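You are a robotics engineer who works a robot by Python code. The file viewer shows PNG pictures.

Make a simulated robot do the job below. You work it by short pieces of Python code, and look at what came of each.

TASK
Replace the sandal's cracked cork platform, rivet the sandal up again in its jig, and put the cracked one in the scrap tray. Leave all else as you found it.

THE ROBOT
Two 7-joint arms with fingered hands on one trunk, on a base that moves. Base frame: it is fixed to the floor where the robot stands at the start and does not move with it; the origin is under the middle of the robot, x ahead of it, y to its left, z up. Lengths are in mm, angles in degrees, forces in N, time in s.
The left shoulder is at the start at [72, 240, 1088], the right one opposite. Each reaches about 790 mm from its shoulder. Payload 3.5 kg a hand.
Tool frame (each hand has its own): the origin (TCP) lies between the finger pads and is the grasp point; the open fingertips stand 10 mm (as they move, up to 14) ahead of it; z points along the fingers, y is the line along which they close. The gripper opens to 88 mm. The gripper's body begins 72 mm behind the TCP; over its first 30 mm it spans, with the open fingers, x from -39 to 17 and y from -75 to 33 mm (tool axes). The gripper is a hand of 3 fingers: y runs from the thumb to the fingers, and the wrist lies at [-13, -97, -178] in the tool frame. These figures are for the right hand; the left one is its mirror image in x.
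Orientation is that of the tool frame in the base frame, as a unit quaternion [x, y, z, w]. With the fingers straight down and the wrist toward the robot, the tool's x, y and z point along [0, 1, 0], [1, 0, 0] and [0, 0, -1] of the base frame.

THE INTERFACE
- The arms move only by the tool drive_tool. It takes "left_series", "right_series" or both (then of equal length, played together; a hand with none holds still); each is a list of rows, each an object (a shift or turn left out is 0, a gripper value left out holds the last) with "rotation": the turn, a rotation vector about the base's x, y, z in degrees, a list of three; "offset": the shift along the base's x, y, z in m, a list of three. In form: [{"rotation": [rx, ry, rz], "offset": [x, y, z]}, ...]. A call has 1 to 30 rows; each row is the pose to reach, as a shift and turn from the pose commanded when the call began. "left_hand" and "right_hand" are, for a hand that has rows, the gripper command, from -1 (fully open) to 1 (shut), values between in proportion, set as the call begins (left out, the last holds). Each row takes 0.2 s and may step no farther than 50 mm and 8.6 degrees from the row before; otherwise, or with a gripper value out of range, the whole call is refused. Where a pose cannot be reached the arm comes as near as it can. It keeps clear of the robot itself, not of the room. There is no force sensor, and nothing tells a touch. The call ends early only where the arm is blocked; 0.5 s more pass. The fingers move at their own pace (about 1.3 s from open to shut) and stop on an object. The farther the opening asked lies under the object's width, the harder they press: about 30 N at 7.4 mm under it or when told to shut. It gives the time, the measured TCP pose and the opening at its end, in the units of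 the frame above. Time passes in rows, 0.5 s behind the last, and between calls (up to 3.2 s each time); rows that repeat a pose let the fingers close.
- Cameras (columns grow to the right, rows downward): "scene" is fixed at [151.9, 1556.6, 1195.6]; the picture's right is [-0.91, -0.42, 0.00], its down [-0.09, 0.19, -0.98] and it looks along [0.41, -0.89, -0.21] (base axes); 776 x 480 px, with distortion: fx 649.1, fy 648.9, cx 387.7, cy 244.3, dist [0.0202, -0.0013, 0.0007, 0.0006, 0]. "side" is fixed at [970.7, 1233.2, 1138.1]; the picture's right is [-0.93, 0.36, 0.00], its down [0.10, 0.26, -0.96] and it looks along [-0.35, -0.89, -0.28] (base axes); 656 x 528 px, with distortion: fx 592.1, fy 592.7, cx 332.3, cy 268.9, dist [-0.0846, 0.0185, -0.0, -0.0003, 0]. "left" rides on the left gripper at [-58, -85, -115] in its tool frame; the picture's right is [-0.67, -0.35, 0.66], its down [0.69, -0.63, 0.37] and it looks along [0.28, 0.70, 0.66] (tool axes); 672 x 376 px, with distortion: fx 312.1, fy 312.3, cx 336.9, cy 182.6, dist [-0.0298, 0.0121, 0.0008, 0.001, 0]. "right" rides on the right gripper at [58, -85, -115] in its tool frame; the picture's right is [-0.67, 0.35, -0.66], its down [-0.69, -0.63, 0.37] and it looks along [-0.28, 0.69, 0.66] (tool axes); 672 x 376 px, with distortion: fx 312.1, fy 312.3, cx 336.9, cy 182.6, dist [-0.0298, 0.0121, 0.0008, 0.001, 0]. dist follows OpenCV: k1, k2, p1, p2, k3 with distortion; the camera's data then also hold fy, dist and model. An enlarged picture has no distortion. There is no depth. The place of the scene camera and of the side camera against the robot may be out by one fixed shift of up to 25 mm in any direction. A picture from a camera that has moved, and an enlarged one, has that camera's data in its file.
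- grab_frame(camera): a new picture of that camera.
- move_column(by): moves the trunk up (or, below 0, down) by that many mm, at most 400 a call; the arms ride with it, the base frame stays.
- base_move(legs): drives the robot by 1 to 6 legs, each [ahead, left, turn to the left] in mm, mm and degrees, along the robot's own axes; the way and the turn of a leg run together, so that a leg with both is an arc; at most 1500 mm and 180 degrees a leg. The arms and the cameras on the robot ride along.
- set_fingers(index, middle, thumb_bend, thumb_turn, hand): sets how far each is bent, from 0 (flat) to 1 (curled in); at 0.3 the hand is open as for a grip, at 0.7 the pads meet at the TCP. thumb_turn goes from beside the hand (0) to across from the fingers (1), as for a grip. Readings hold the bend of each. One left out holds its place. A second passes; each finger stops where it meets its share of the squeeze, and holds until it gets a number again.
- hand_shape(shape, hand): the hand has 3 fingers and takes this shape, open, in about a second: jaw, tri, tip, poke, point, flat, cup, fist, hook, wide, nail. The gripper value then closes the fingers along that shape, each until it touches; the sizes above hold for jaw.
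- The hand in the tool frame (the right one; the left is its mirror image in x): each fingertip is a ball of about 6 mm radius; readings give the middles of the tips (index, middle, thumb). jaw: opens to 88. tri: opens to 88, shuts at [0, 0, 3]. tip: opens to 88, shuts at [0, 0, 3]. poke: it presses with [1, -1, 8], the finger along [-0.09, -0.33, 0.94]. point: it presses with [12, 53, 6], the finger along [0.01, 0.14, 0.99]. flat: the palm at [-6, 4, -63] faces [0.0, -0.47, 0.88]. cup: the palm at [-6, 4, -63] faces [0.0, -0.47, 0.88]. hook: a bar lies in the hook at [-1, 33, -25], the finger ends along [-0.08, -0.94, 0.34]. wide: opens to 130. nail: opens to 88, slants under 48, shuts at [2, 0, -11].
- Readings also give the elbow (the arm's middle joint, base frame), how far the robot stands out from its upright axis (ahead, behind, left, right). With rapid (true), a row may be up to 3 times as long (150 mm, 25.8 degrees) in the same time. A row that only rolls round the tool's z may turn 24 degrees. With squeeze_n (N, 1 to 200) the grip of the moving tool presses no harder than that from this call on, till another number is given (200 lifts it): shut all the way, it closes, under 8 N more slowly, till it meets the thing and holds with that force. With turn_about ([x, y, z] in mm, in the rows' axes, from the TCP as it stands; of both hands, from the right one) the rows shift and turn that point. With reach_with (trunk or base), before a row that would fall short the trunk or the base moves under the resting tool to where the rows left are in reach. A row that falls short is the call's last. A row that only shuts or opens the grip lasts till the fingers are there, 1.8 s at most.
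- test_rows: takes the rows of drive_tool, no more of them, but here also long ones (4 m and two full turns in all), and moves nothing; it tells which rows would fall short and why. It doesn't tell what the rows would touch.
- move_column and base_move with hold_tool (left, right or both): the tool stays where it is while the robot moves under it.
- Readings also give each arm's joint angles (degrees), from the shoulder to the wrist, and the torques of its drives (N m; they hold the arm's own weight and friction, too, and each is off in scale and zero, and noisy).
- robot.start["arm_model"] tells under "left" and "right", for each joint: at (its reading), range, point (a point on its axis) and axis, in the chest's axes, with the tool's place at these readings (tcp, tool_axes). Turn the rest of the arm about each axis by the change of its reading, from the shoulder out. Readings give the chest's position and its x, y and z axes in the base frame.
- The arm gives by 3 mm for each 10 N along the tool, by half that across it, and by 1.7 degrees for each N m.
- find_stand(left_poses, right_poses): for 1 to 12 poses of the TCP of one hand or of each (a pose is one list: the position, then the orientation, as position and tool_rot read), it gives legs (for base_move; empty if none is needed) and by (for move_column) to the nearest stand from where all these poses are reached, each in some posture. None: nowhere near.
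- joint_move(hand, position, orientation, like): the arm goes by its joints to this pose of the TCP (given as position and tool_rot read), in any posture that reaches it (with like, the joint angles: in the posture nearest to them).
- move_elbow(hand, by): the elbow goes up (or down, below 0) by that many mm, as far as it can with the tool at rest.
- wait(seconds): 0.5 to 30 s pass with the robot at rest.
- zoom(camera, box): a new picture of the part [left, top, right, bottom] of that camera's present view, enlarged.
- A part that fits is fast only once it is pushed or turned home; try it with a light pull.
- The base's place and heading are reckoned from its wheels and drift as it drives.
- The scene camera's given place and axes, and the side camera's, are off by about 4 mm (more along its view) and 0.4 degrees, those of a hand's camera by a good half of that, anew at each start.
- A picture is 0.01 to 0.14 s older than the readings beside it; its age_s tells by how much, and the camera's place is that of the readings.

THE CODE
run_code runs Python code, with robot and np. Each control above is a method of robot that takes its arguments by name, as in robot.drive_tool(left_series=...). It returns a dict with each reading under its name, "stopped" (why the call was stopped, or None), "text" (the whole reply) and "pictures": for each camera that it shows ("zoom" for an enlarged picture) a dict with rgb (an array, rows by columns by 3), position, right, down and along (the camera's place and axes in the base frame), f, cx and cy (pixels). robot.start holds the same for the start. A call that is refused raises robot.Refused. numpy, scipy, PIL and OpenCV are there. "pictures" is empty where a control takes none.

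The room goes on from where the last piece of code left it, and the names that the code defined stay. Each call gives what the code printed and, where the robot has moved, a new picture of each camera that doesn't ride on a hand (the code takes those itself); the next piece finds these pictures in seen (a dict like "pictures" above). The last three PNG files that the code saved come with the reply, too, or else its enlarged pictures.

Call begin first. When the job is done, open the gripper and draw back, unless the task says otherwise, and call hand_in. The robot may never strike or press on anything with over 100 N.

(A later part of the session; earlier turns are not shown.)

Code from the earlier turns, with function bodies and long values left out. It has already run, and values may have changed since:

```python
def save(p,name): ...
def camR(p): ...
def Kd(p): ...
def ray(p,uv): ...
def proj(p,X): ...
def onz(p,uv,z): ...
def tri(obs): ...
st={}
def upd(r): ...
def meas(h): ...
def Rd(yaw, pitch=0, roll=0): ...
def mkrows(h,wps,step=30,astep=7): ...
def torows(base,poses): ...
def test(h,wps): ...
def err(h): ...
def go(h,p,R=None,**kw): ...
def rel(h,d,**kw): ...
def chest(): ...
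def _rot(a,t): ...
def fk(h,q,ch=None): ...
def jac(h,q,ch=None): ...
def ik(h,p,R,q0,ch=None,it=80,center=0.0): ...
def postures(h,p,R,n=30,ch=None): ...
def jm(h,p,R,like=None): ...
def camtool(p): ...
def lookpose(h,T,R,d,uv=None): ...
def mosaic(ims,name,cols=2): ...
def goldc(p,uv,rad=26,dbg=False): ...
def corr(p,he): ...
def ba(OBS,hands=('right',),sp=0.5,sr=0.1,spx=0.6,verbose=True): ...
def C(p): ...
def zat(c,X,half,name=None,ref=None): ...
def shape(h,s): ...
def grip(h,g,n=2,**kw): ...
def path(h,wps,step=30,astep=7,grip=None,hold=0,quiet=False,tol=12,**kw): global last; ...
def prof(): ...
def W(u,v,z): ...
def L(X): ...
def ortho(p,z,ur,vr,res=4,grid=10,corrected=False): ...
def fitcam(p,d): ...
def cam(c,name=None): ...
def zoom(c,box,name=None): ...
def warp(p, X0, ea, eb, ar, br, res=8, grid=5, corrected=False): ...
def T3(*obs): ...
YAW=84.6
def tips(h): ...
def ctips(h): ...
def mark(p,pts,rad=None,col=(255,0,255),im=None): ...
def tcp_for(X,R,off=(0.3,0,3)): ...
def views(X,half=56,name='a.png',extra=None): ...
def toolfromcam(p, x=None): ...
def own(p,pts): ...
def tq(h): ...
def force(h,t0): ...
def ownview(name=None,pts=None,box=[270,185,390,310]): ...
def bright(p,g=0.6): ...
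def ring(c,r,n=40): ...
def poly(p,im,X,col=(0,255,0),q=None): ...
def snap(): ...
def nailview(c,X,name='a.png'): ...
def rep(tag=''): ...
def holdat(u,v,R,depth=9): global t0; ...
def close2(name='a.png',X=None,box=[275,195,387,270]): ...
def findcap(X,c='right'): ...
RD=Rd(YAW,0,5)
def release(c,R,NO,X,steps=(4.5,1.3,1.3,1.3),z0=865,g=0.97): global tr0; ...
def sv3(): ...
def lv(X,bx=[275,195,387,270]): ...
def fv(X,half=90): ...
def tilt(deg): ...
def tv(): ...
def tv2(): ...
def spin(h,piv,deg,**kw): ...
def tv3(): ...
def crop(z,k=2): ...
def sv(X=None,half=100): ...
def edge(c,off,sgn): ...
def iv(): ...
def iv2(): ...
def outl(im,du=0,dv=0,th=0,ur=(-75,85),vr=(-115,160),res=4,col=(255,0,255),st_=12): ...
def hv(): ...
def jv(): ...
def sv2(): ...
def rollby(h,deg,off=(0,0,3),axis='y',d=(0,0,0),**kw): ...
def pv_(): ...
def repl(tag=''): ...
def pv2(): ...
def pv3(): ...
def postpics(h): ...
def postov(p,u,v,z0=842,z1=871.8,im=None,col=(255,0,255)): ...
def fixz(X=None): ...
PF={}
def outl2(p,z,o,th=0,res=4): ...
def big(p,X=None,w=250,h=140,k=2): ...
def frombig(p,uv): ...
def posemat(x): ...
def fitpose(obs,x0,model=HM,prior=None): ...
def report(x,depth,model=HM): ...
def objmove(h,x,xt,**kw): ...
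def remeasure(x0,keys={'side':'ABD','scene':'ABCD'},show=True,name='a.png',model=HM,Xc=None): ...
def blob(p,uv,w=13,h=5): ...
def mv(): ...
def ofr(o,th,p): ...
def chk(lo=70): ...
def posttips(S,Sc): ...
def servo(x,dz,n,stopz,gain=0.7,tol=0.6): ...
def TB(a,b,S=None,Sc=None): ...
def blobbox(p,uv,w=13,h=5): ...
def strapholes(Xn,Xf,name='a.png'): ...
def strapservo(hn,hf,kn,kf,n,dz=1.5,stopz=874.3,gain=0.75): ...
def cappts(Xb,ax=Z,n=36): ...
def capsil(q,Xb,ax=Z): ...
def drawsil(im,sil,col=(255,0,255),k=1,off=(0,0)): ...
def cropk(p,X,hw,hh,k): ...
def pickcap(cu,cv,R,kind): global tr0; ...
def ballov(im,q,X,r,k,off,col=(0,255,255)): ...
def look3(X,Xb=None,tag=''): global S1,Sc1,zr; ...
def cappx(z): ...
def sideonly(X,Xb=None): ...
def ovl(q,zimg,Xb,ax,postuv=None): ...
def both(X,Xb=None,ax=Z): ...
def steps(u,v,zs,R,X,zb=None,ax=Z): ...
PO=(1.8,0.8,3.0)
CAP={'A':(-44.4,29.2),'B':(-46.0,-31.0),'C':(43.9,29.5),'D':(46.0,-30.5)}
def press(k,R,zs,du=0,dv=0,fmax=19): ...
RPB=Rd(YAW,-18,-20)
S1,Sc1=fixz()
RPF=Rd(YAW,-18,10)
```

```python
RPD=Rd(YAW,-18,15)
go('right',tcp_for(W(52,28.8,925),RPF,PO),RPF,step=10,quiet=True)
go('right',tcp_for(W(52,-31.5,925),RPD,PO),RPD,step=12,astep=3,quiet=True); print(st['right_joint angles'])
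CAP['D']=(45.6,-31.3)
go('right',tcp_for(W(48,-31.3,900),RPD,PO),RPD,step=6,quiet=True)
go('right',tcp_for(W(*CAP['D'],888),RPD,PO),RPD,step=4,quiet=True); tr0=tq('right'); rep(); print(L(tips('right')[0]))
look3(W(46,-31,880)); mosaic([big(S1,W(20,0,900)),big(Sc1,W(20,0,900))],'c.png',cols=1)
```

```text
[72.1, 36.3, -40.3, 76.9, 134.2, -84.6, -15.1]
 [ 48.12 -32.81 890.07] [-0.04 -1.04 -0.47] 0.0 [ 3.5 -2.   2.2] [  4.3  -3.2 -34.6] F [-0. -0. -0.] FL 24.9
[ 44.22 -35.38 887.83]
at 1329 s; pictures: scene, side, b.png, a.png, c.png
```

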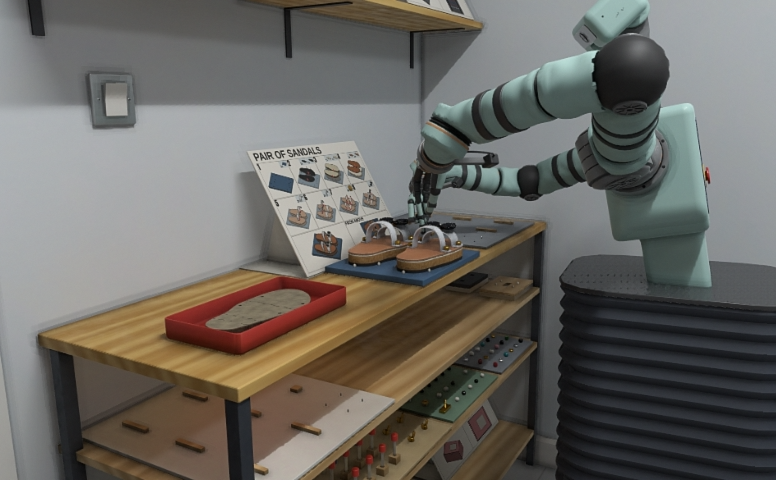

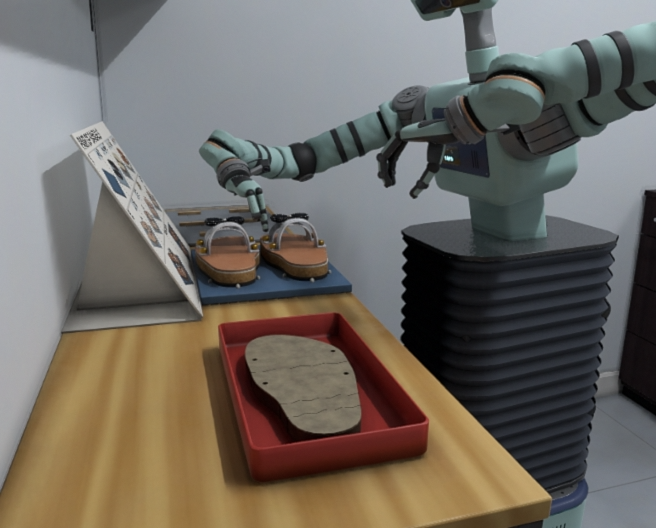

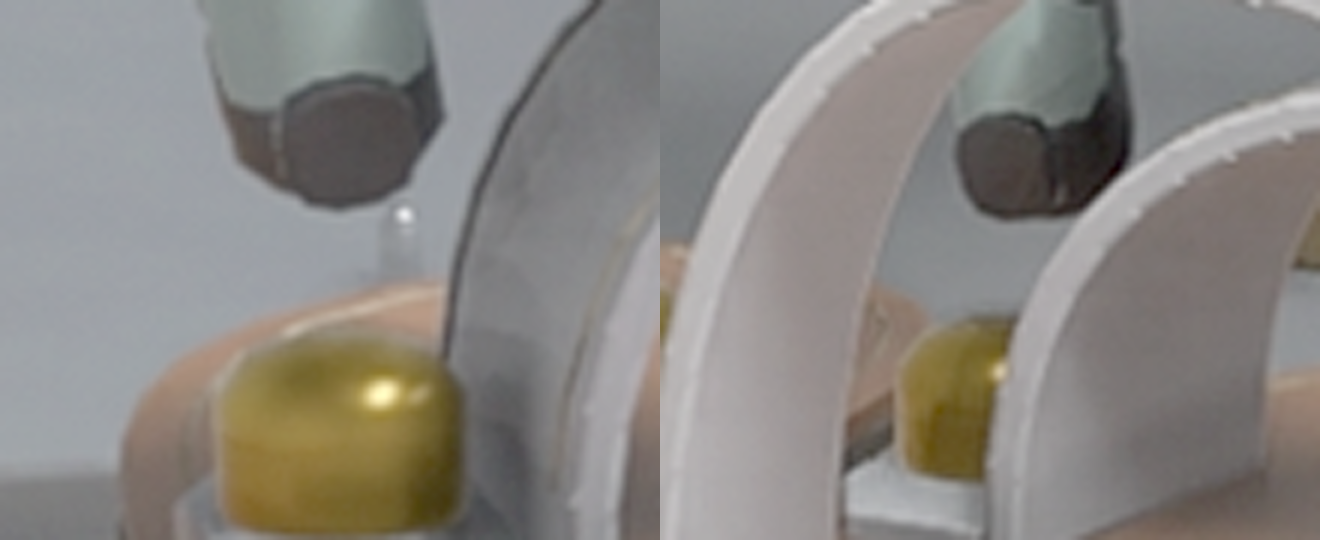

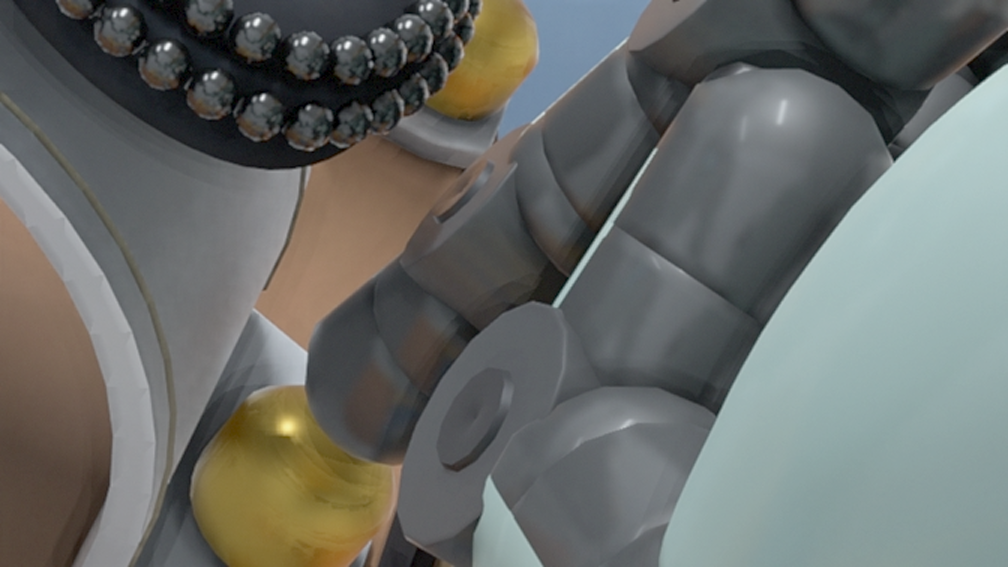

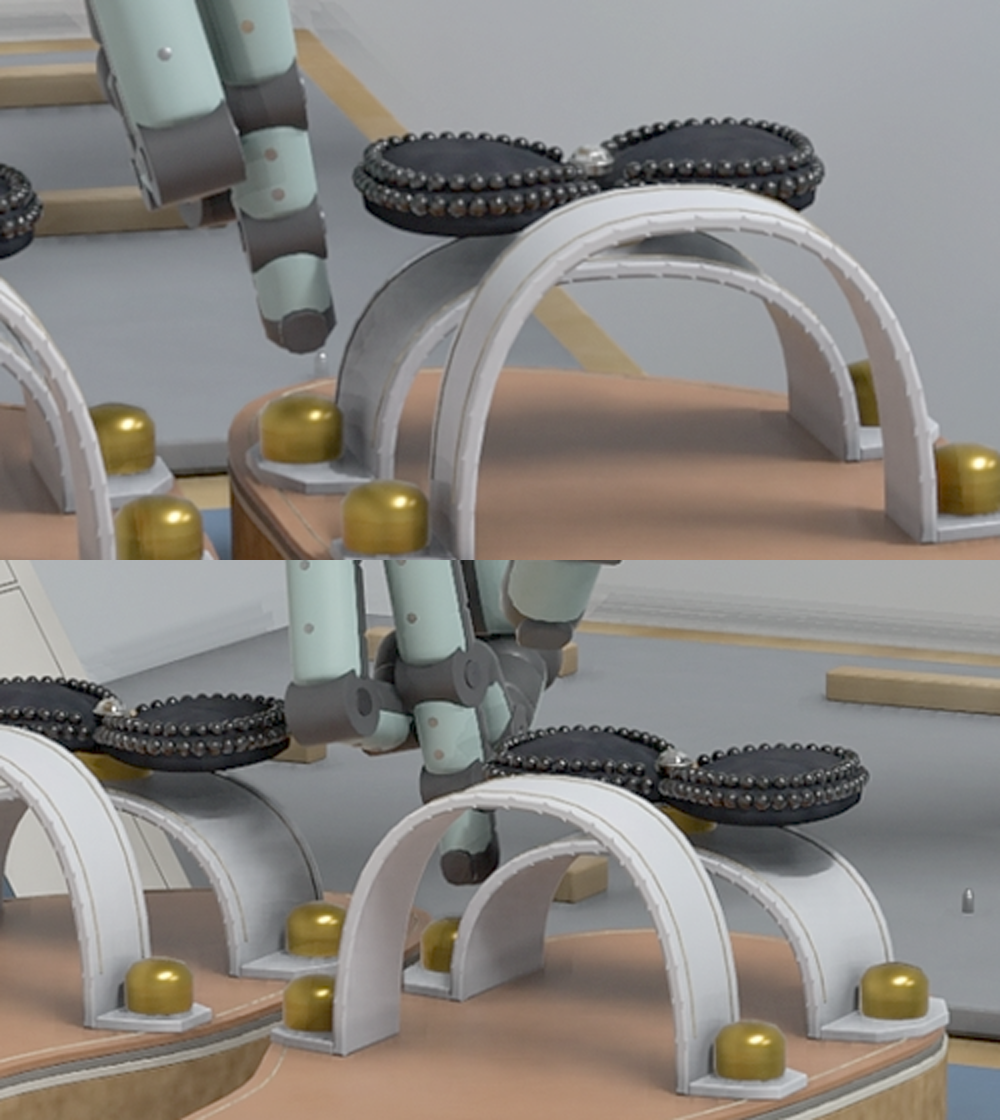

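```python
go('right',tcp_for(W(52,-31.3,930),RPF,PO),RPF,step=10,astep=3,quiet=True)
shape('right','poke')
CAP['D']=(45.6,-30.8)
go('right',tcp_for(W(48,-31,900),RPF,PO),RPF,step=6,quiet=True)
go('right',tcp_for(W(*CAP['D'],886),RPF,PO),RPF,step=4,quiet=True); tr0=tq('right'); rep(); print(L(tips('right')[0]))
look3(W(46,-31,880)); mosaic([big(S1,W(20,0,900)),big(Sc1,W(20,0,900))],'c.png',cols=1)
```

```text
poke [[3.5, -2.0, 2.2], [-7.3, -2.1, -39.7], [4.3, -3.2, -34.6]] 0.0 [0.72, 0.93, 1.0, 1.0]
 [ 47.89 -32.38 888.27] [ 0.34 -0.19  0.53] 0.0 [ 3.5 -2.   2.2] [  4.3  -3.2 -34.6] F [-0. -0. -0.] FL 25.6
[ 44.41 -33.96 886.71]
at 1334 s; pictures: scene, side, b.png, a.png, c.png
```

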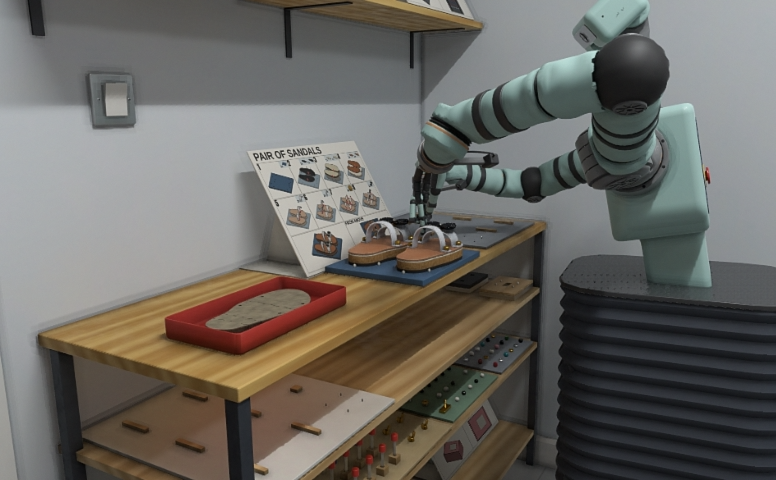

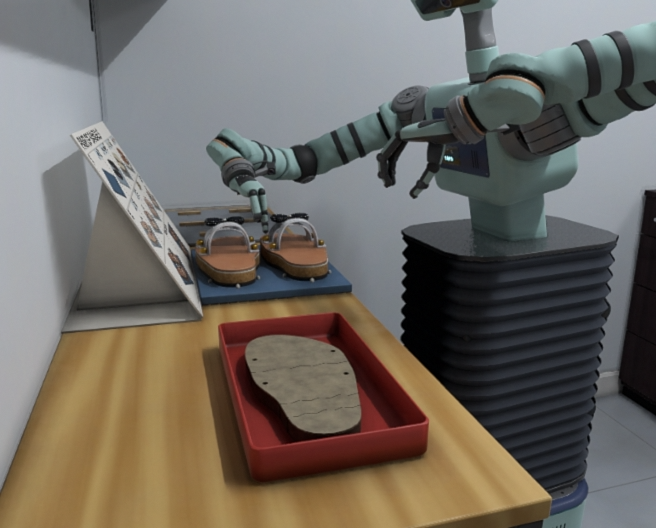

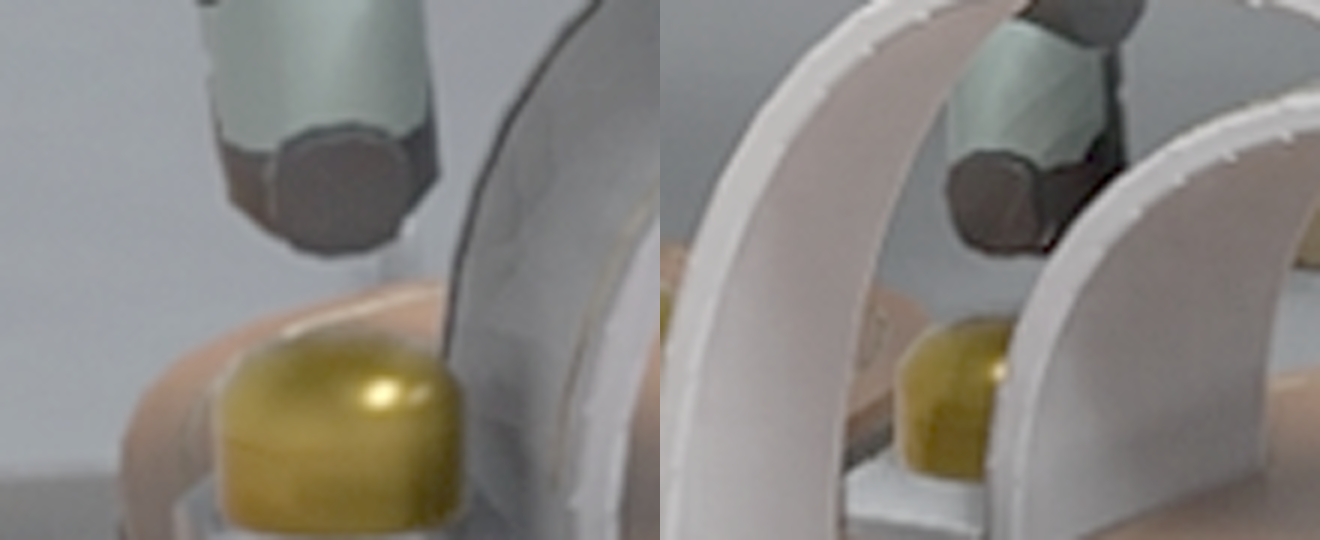

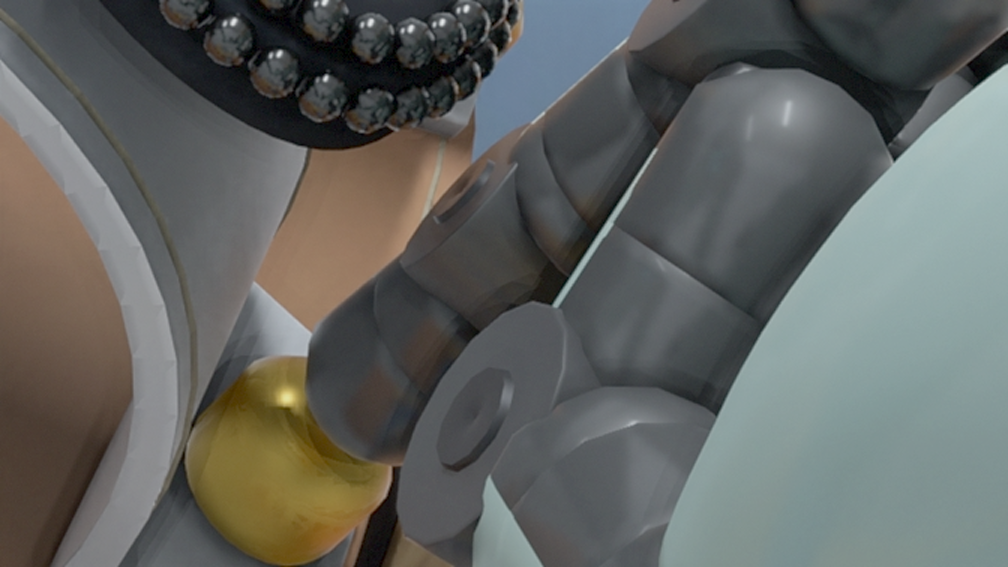

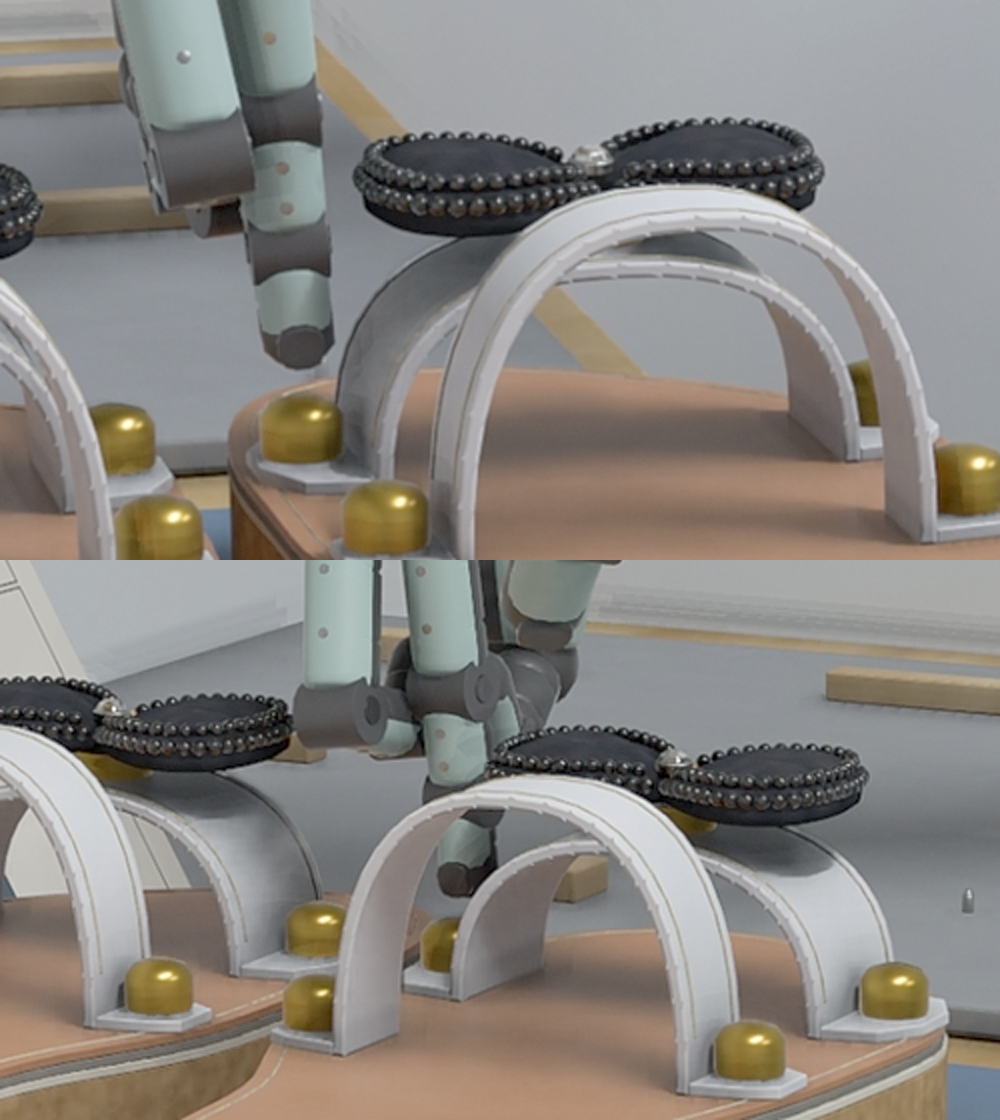

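```python
CAP['D']=(46.0,-28.3)
press('D',RPF,(884,881.5,879),fmax=14.5)
```

```text
[ 48.29 -29.88 886.27] [0.11 0.56 1.13] 0.0 [ 3.5 -2.   2.2] [  4.3  -3.2 -34.6] F [-0.89 -0.63  0.28] FL 26.4
 [ 48.29 -29.88 883.77] [ 0.31 -0.54 -0.17] 0.0 [ 3.2 -4.2  1.3] [  4.7  -3.2 -34.7] F [-1.06 -0.98  0.31] FL 26.7
 [ 48.29 -29.88 881.27] [-0.19 -0.44  0.53] 0.0 [1.9 1.4 2.8] [  4.5  -2.2 -35.2] F [-0.15  0.06  1.57] FL 27.5
at 1338 s; pictures: scene, side, a.png
```

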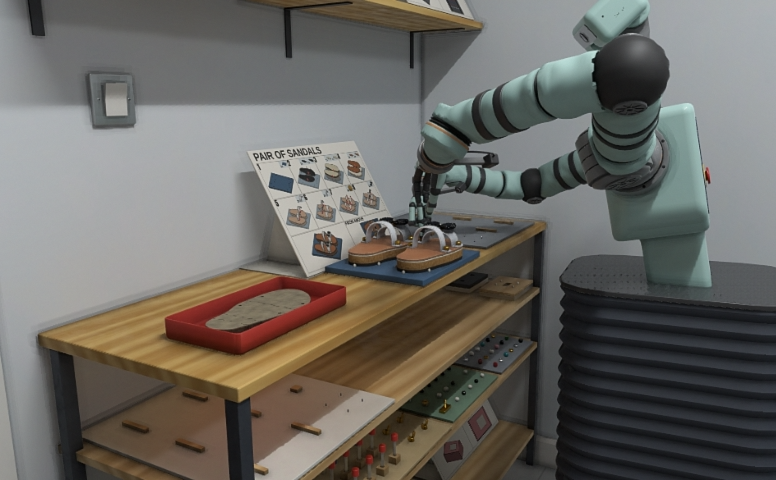

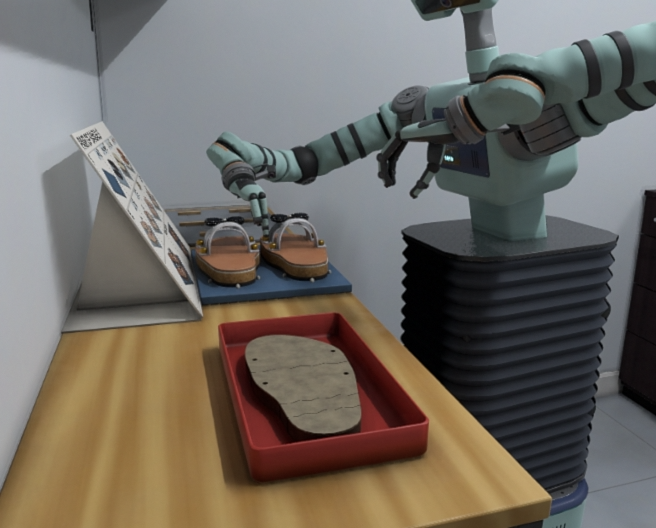

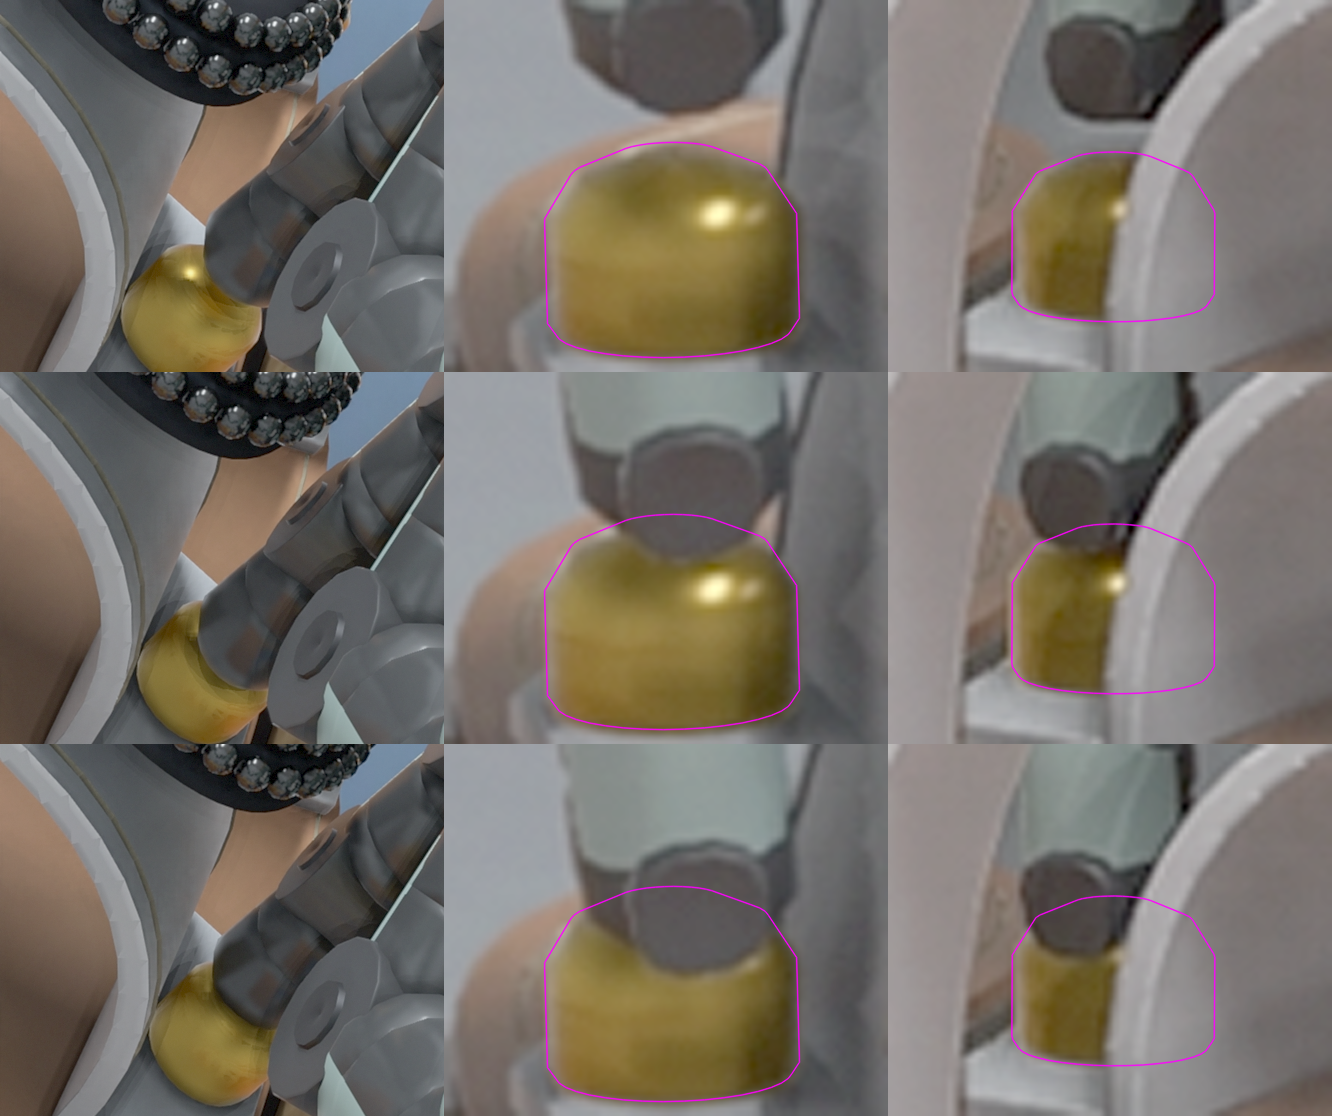

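```python
go('right',tcp_for(W(46,-28.3,883.5),RPF,PO),RPF,step=2,quiet=True); rep()
CAP['D']=(45.8,-31.6)
press('D',RPF,(883.5,881,878.5),fmax=14.5)
```

```text
[ 48.29 -29.88 885.77] [1.11 0.76 0.83] 0.0 [ 2.6 -0.3  3. ] [  4.5  -2.2 -35.2] F [-1.06 -1.    0.27] FL 26.8
 [ 48.09 -33.18 885.77] [ 0.62 -0.17 -0.17] 0.0 [ 2.6 -0.3  3. ] [  4.5  -2.2 -35.2] F [0.06 0.87 0.08] FL 25.9
 [ 48.09 -33.18 883.27] [-0.08  0.23  0.23] 0.0 [ 2.6 -0.3  3. ] [  4.5  -2.2 -35.2] F [-1.11 -0.78  1.6 ] FL 28.2
 [ 48.09 -33.18 880.77] [0.72 1.53 2.13] 0.0 [1.8 0.1 2.1] [  4.9  -2.9 -34.9] F [1.44 3.09 4.16] FL 26.0
at 1343 s; pictures: scene, side, a.png
```

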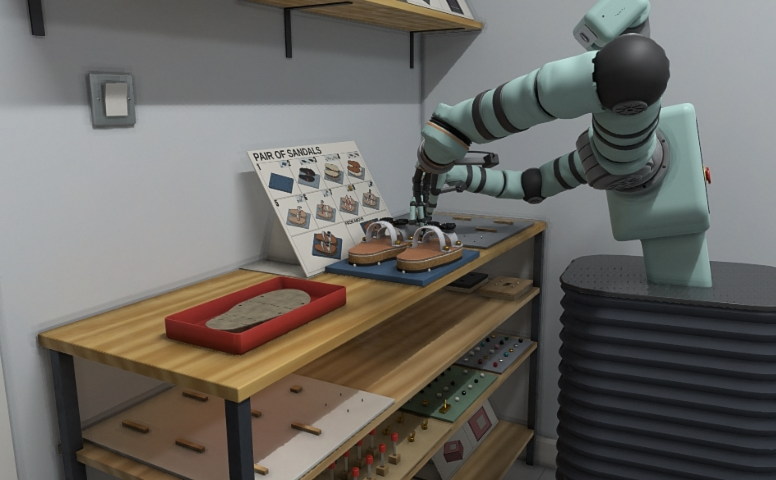

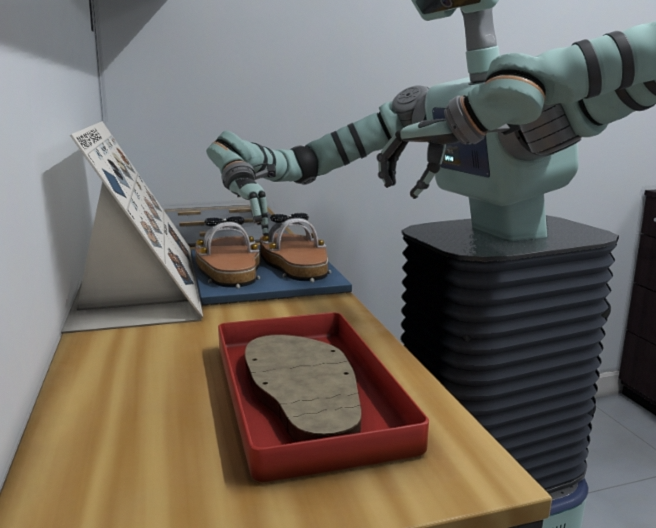

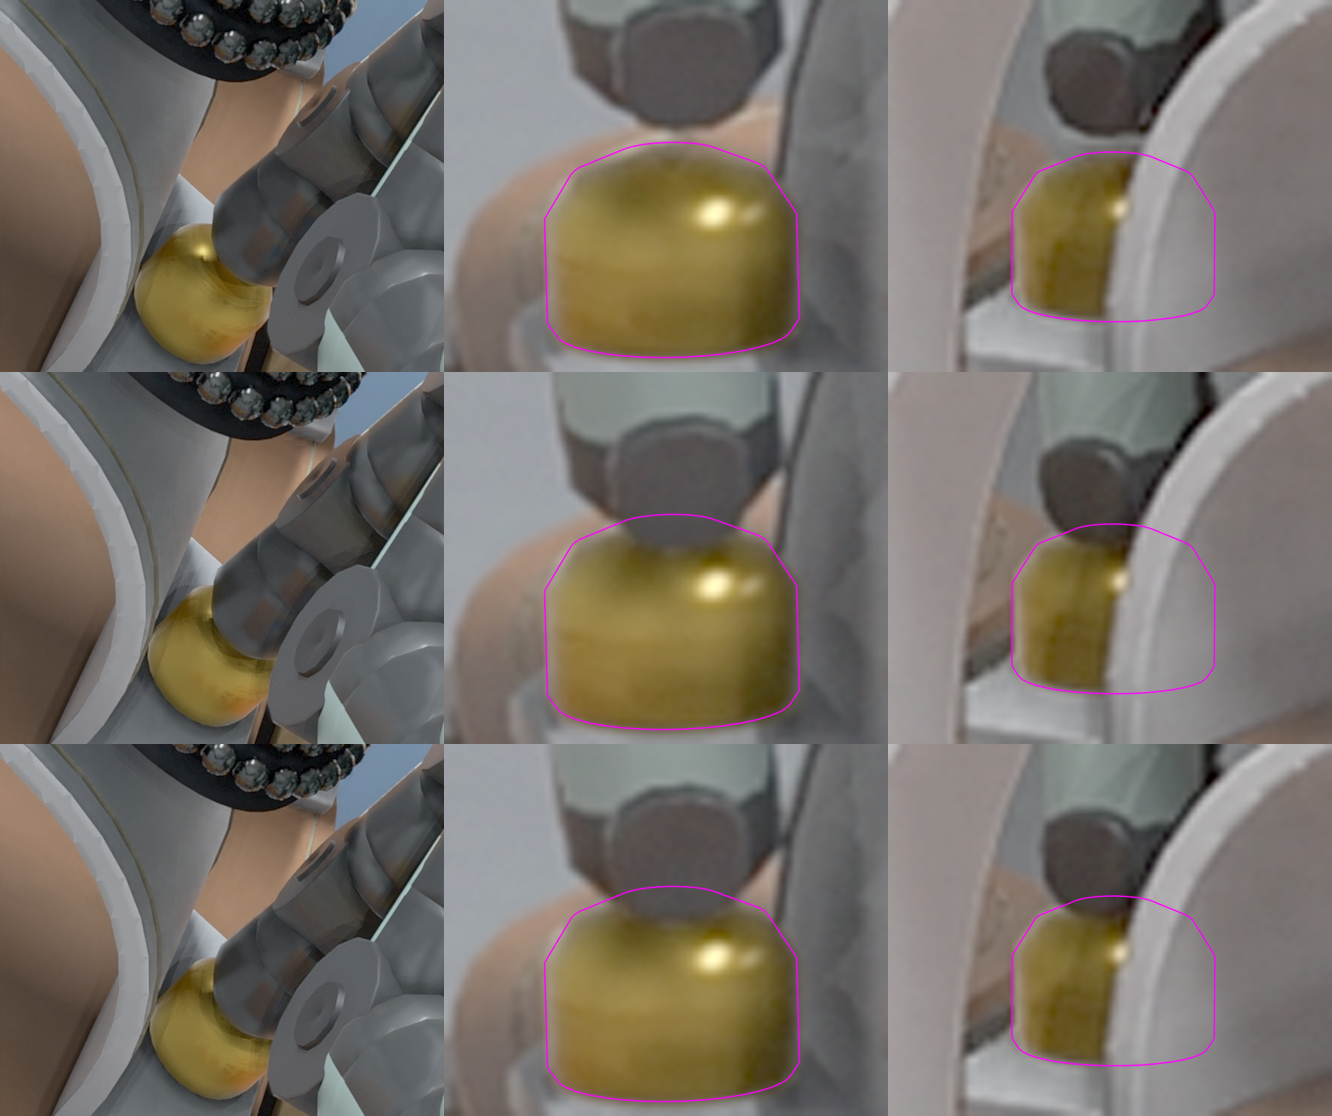

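```python
press('D',RPF,(876.3,874.4,872.7,871.2,870),du=-0.3,dv=0.3,fmax=15)
go('right',tcp_for(W(46,-31.3,890),RPF,PO),RPF,step=5,quiet=True); rep()
go('right',tcp_for(W(53,-31.3,975),RPF,PO),RPF,step=12,quiet=True)
S1,Sc1=fixz(); mosaic([big(S1,W(0,10,880)),big(Sc1,W(0,10,880))],'c.png',cols=1)
```

```text
[ 47.79 -32.88 878.57] [0.89 1.2  4.13] 0.0 [1.8 0.1 2.1] [  4.9  -2.9 -34.9] F [0.83 0.55 9.89] FL 27.8
 [ 47.79 -32.88 876.67] [ 0.39 -0.2   6.13] 0.0 [1.4 0.4 3.1] [  4.9  -2.9 -34.9] F [ 3.59  1.51 10.08] FL 25.0
 [ 47.79 -32.88 874.97] [-0.41 -1.2   6.93] 0.0 [1.4 1.7 2.8] [  4.9  -2.9 -34.9] F [ 0.97 -0.35 13.58] FL 27.3
 [ 47.79 -32.88 873.47] [-0.51 -1.6   8.23] 0.0 [0.3 2.8 2.3] [  5.3  -2.4 -35.5] F [ 1.5  -1.56 15.61] FL 25.8
 [ 48.29 -32.88 892.27] [-0.91 -0.05  0.93] 0.0 [1.7 1.2 3. ] [  5.3  -2.4 -35.5] F [-0.26 -0.21  0.68] FL 27.5
at 1351 s; pictures: scene, side, a.png, c.png
```

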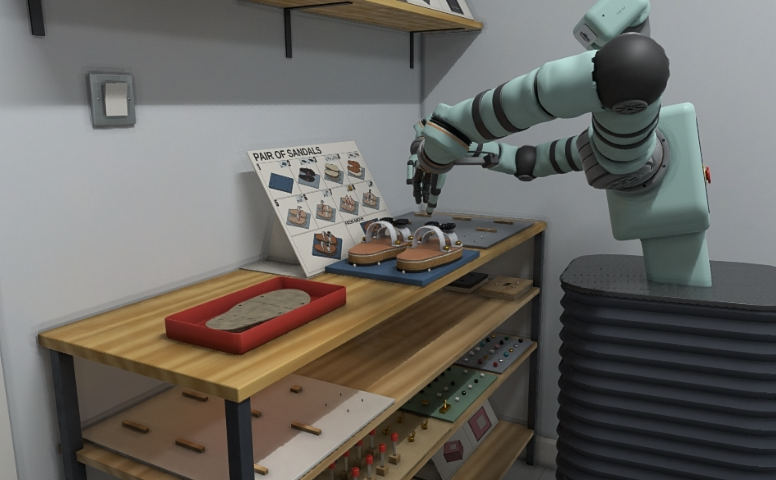

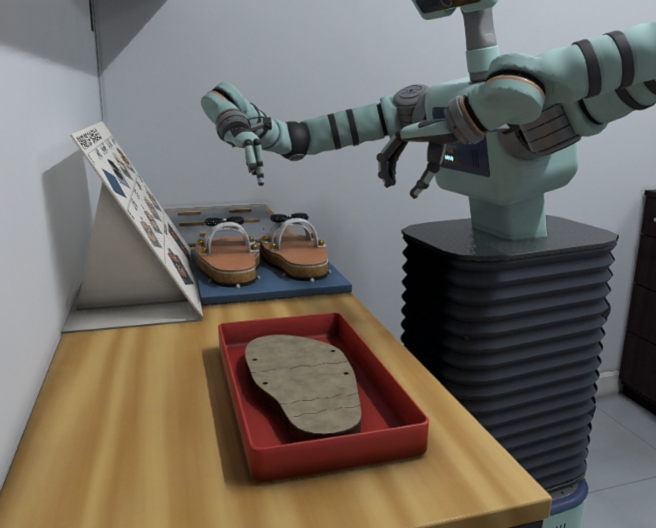

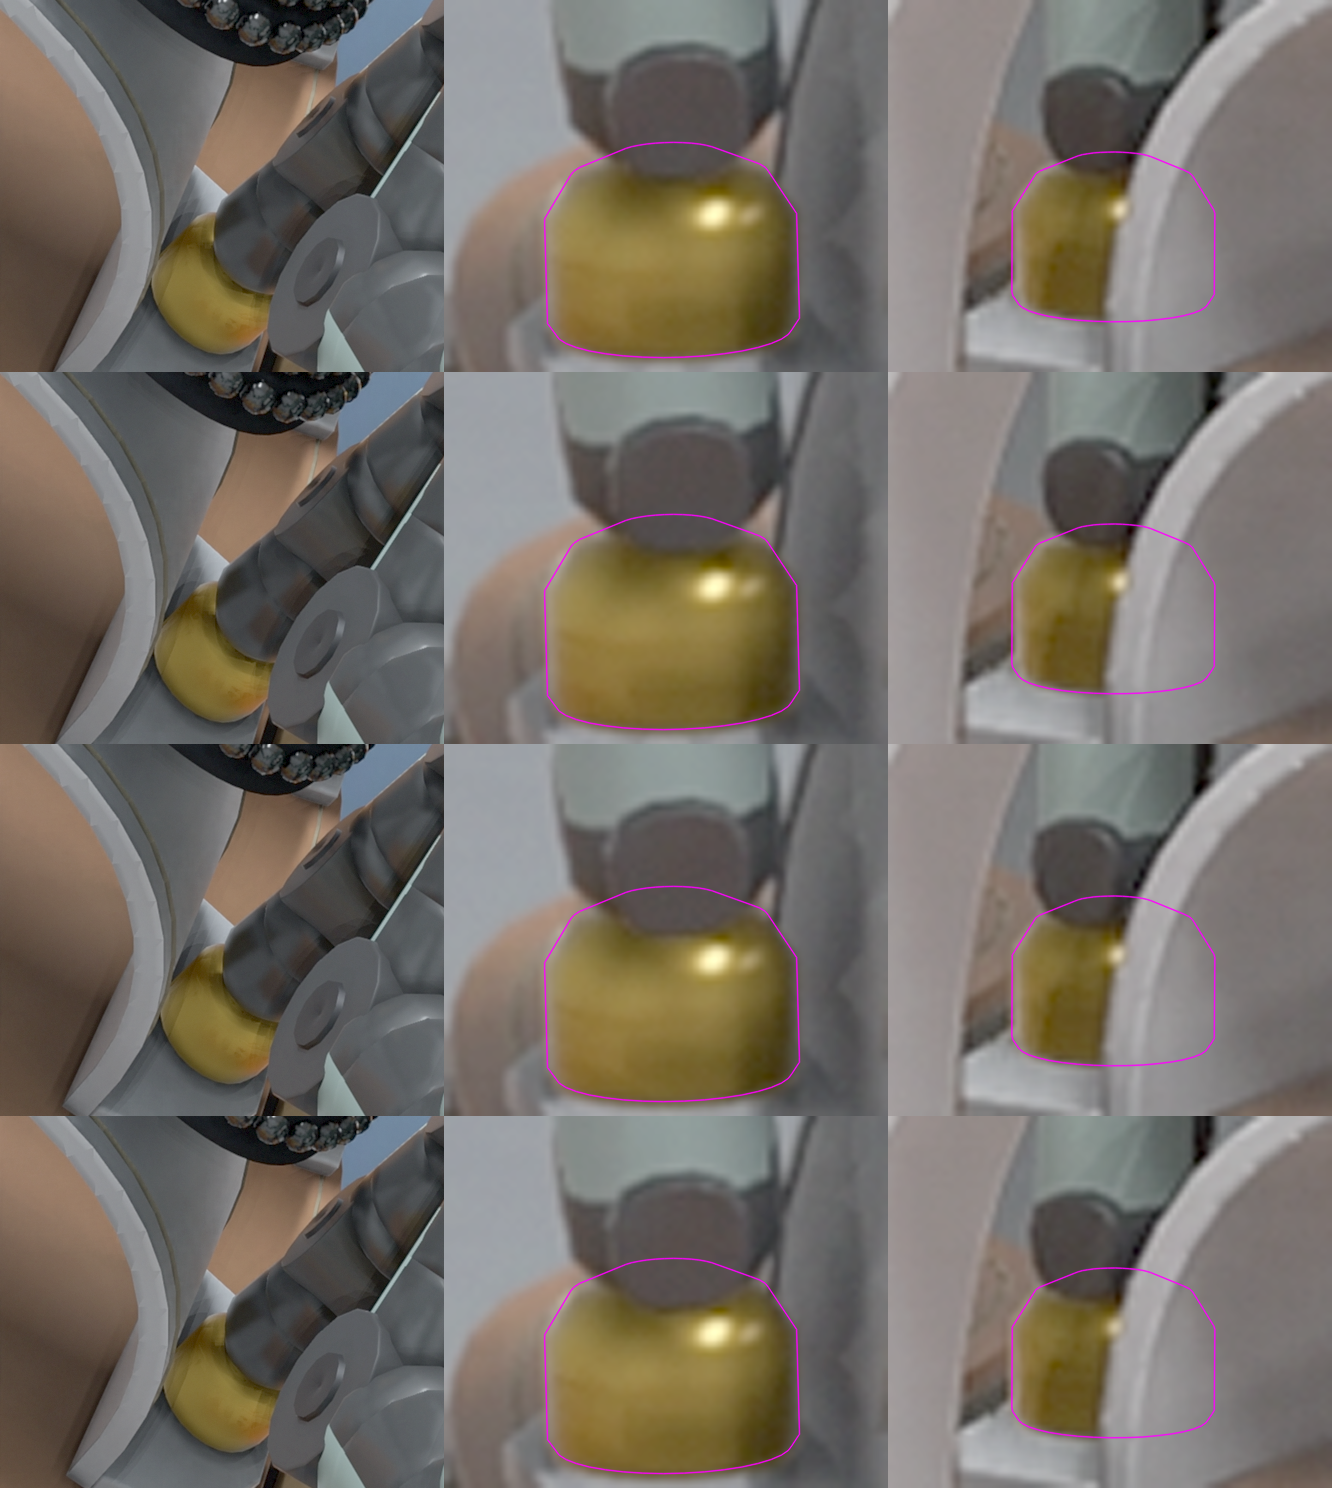

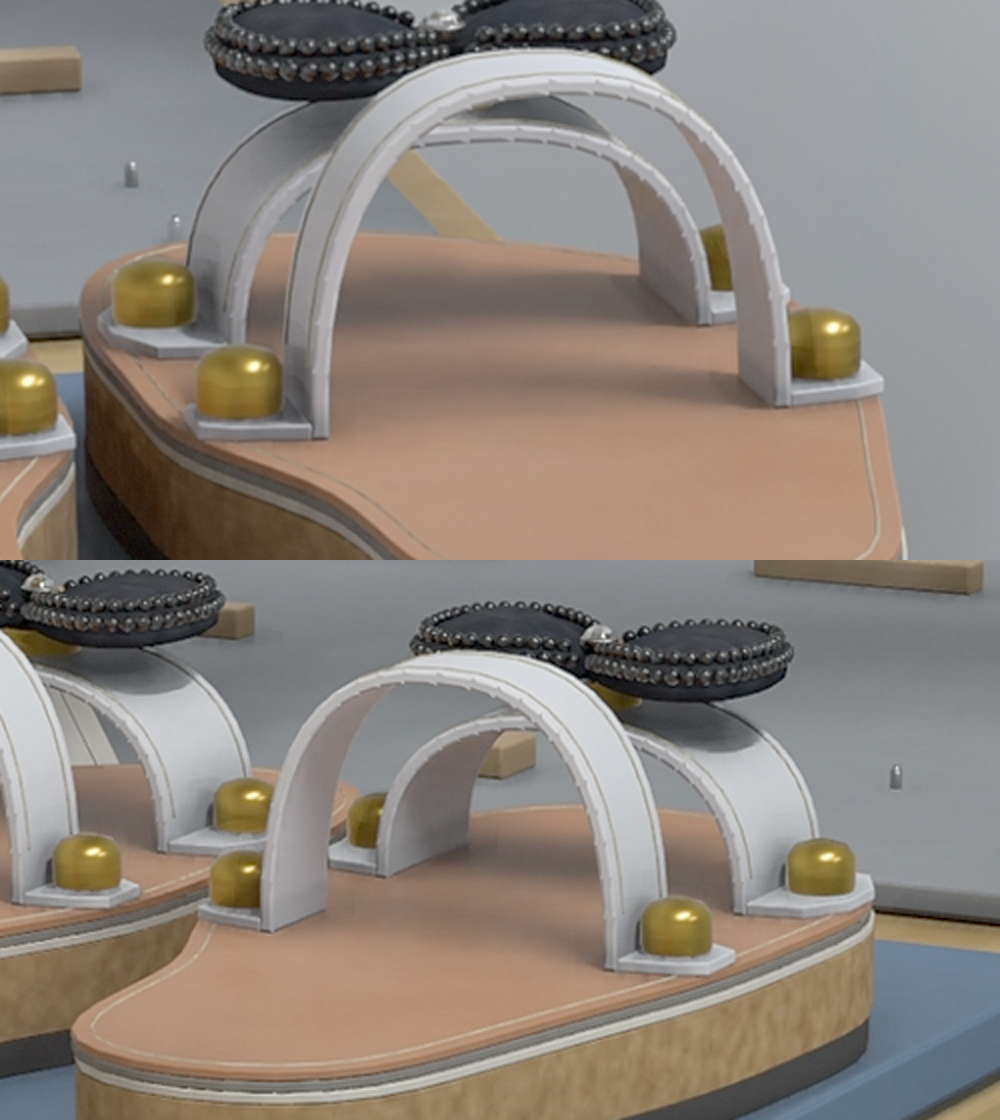

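```python
go('right',W(53,-30.3,985),RD,step=12,astep=5,quiet=True)
shape('right','nail'); grip('right',0.62,n=5,squeeze_n=20)
go('right',W(53,-30.3,900),RD,step=15,quiet=True)
go('right',W(48.3,-30.3,878),RD,step=5,quiet=True); tr0=tq('right')
def pulltest(k,u,v,z,R,lifts=(1.5,3,4.5),g=0.62):
    X=W(PF[k][0],PF[k][1],872); Xb=W(PF[k][0],PF[k][1],867.6); rows=[]
    def snap(): rows.append(np.hstack([bright(zoom('right',[275,195,387,270]))[3:375,100:544]]+both(X,Xb)))
    go('right',W(u,v,z),R,step=2.5,quiet=True); rep('down')
    grip('right',0.9,n=4,squeeze_n=4); rep('pinch'); snap()
    for dz in lifts:
        go('right',W(u,v,z+dz),R,step=0.8,quiet=True); rep('lift %.1f'%dz); snap()
    save(np.vstack(rows[-4:]),'a.png')
pulltest('D',48.0,-30.4,862.8,RD)
```

```text
nail [[0.0, 47.2, 2.8], [-7.3, -2.1, -39.7], [-0.1, -46.0, 2.9]] 80.0 [0.32, 0.93, 0.34, 0.98]
right grip 0.62 w 16.0 [[1.7, 14.0, -9.9], [-7.6, -3.1, -38.7], [1.9, -15.2, -11.9]] [0.72, 0.93, 0.5, 1.0]
down [ 48.  -30.4 862.8] [-0.55 -0.95 -0.1 ] 16.0 [ 1.7 14.  -9.9] [  1.9 -15.2 -11.9] F [0.8  0.53 0.55] FL 25.4
right grip 0.9 w 8.7 [[2.7, 9.5, -9.6], [-6.8, -2.8, -44.9], [1.7, -11.5, -11.8]] [0.73, 0.97, 0.5, 1.0]
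pinch [ 48.  -30.4 862.8] [-0.35 -0.65  0.  ] 8.7 [ 2.7  9.5 -9.6] [  1.7 -11.5 -11.8] F [1.61 2.53 0.12] FL 25.9
lift 1.5 [ 48.  -30.4 864.3] [ 0.55 -0.85 -1.  ] 9.0 [ 1.5  9.5 -9.6] [  2.  -10.7 -11.9] F [ 1.49  3.68 -2.12] FL 24.0
lift 3.0 [ 48.  -30.4 865.8] [-0.55  0.95 -0.3 ] 8.3 [  3.    8.5 -10.1] [  2.3 -12.3 -12.6] F [0.21 0.54 0.69] FL 27.3
lift 4.5 [ 48.  -30.4 867.3] [ 0.35  0.45 -0.3 ] 7.7 [  3.    8.5 -10.1] [  2.2 -10.8 -11.4] F [ 2.06  4.26 -1.57] FL 24.9
at 1364 s; pictures: scene, side, a.png
```

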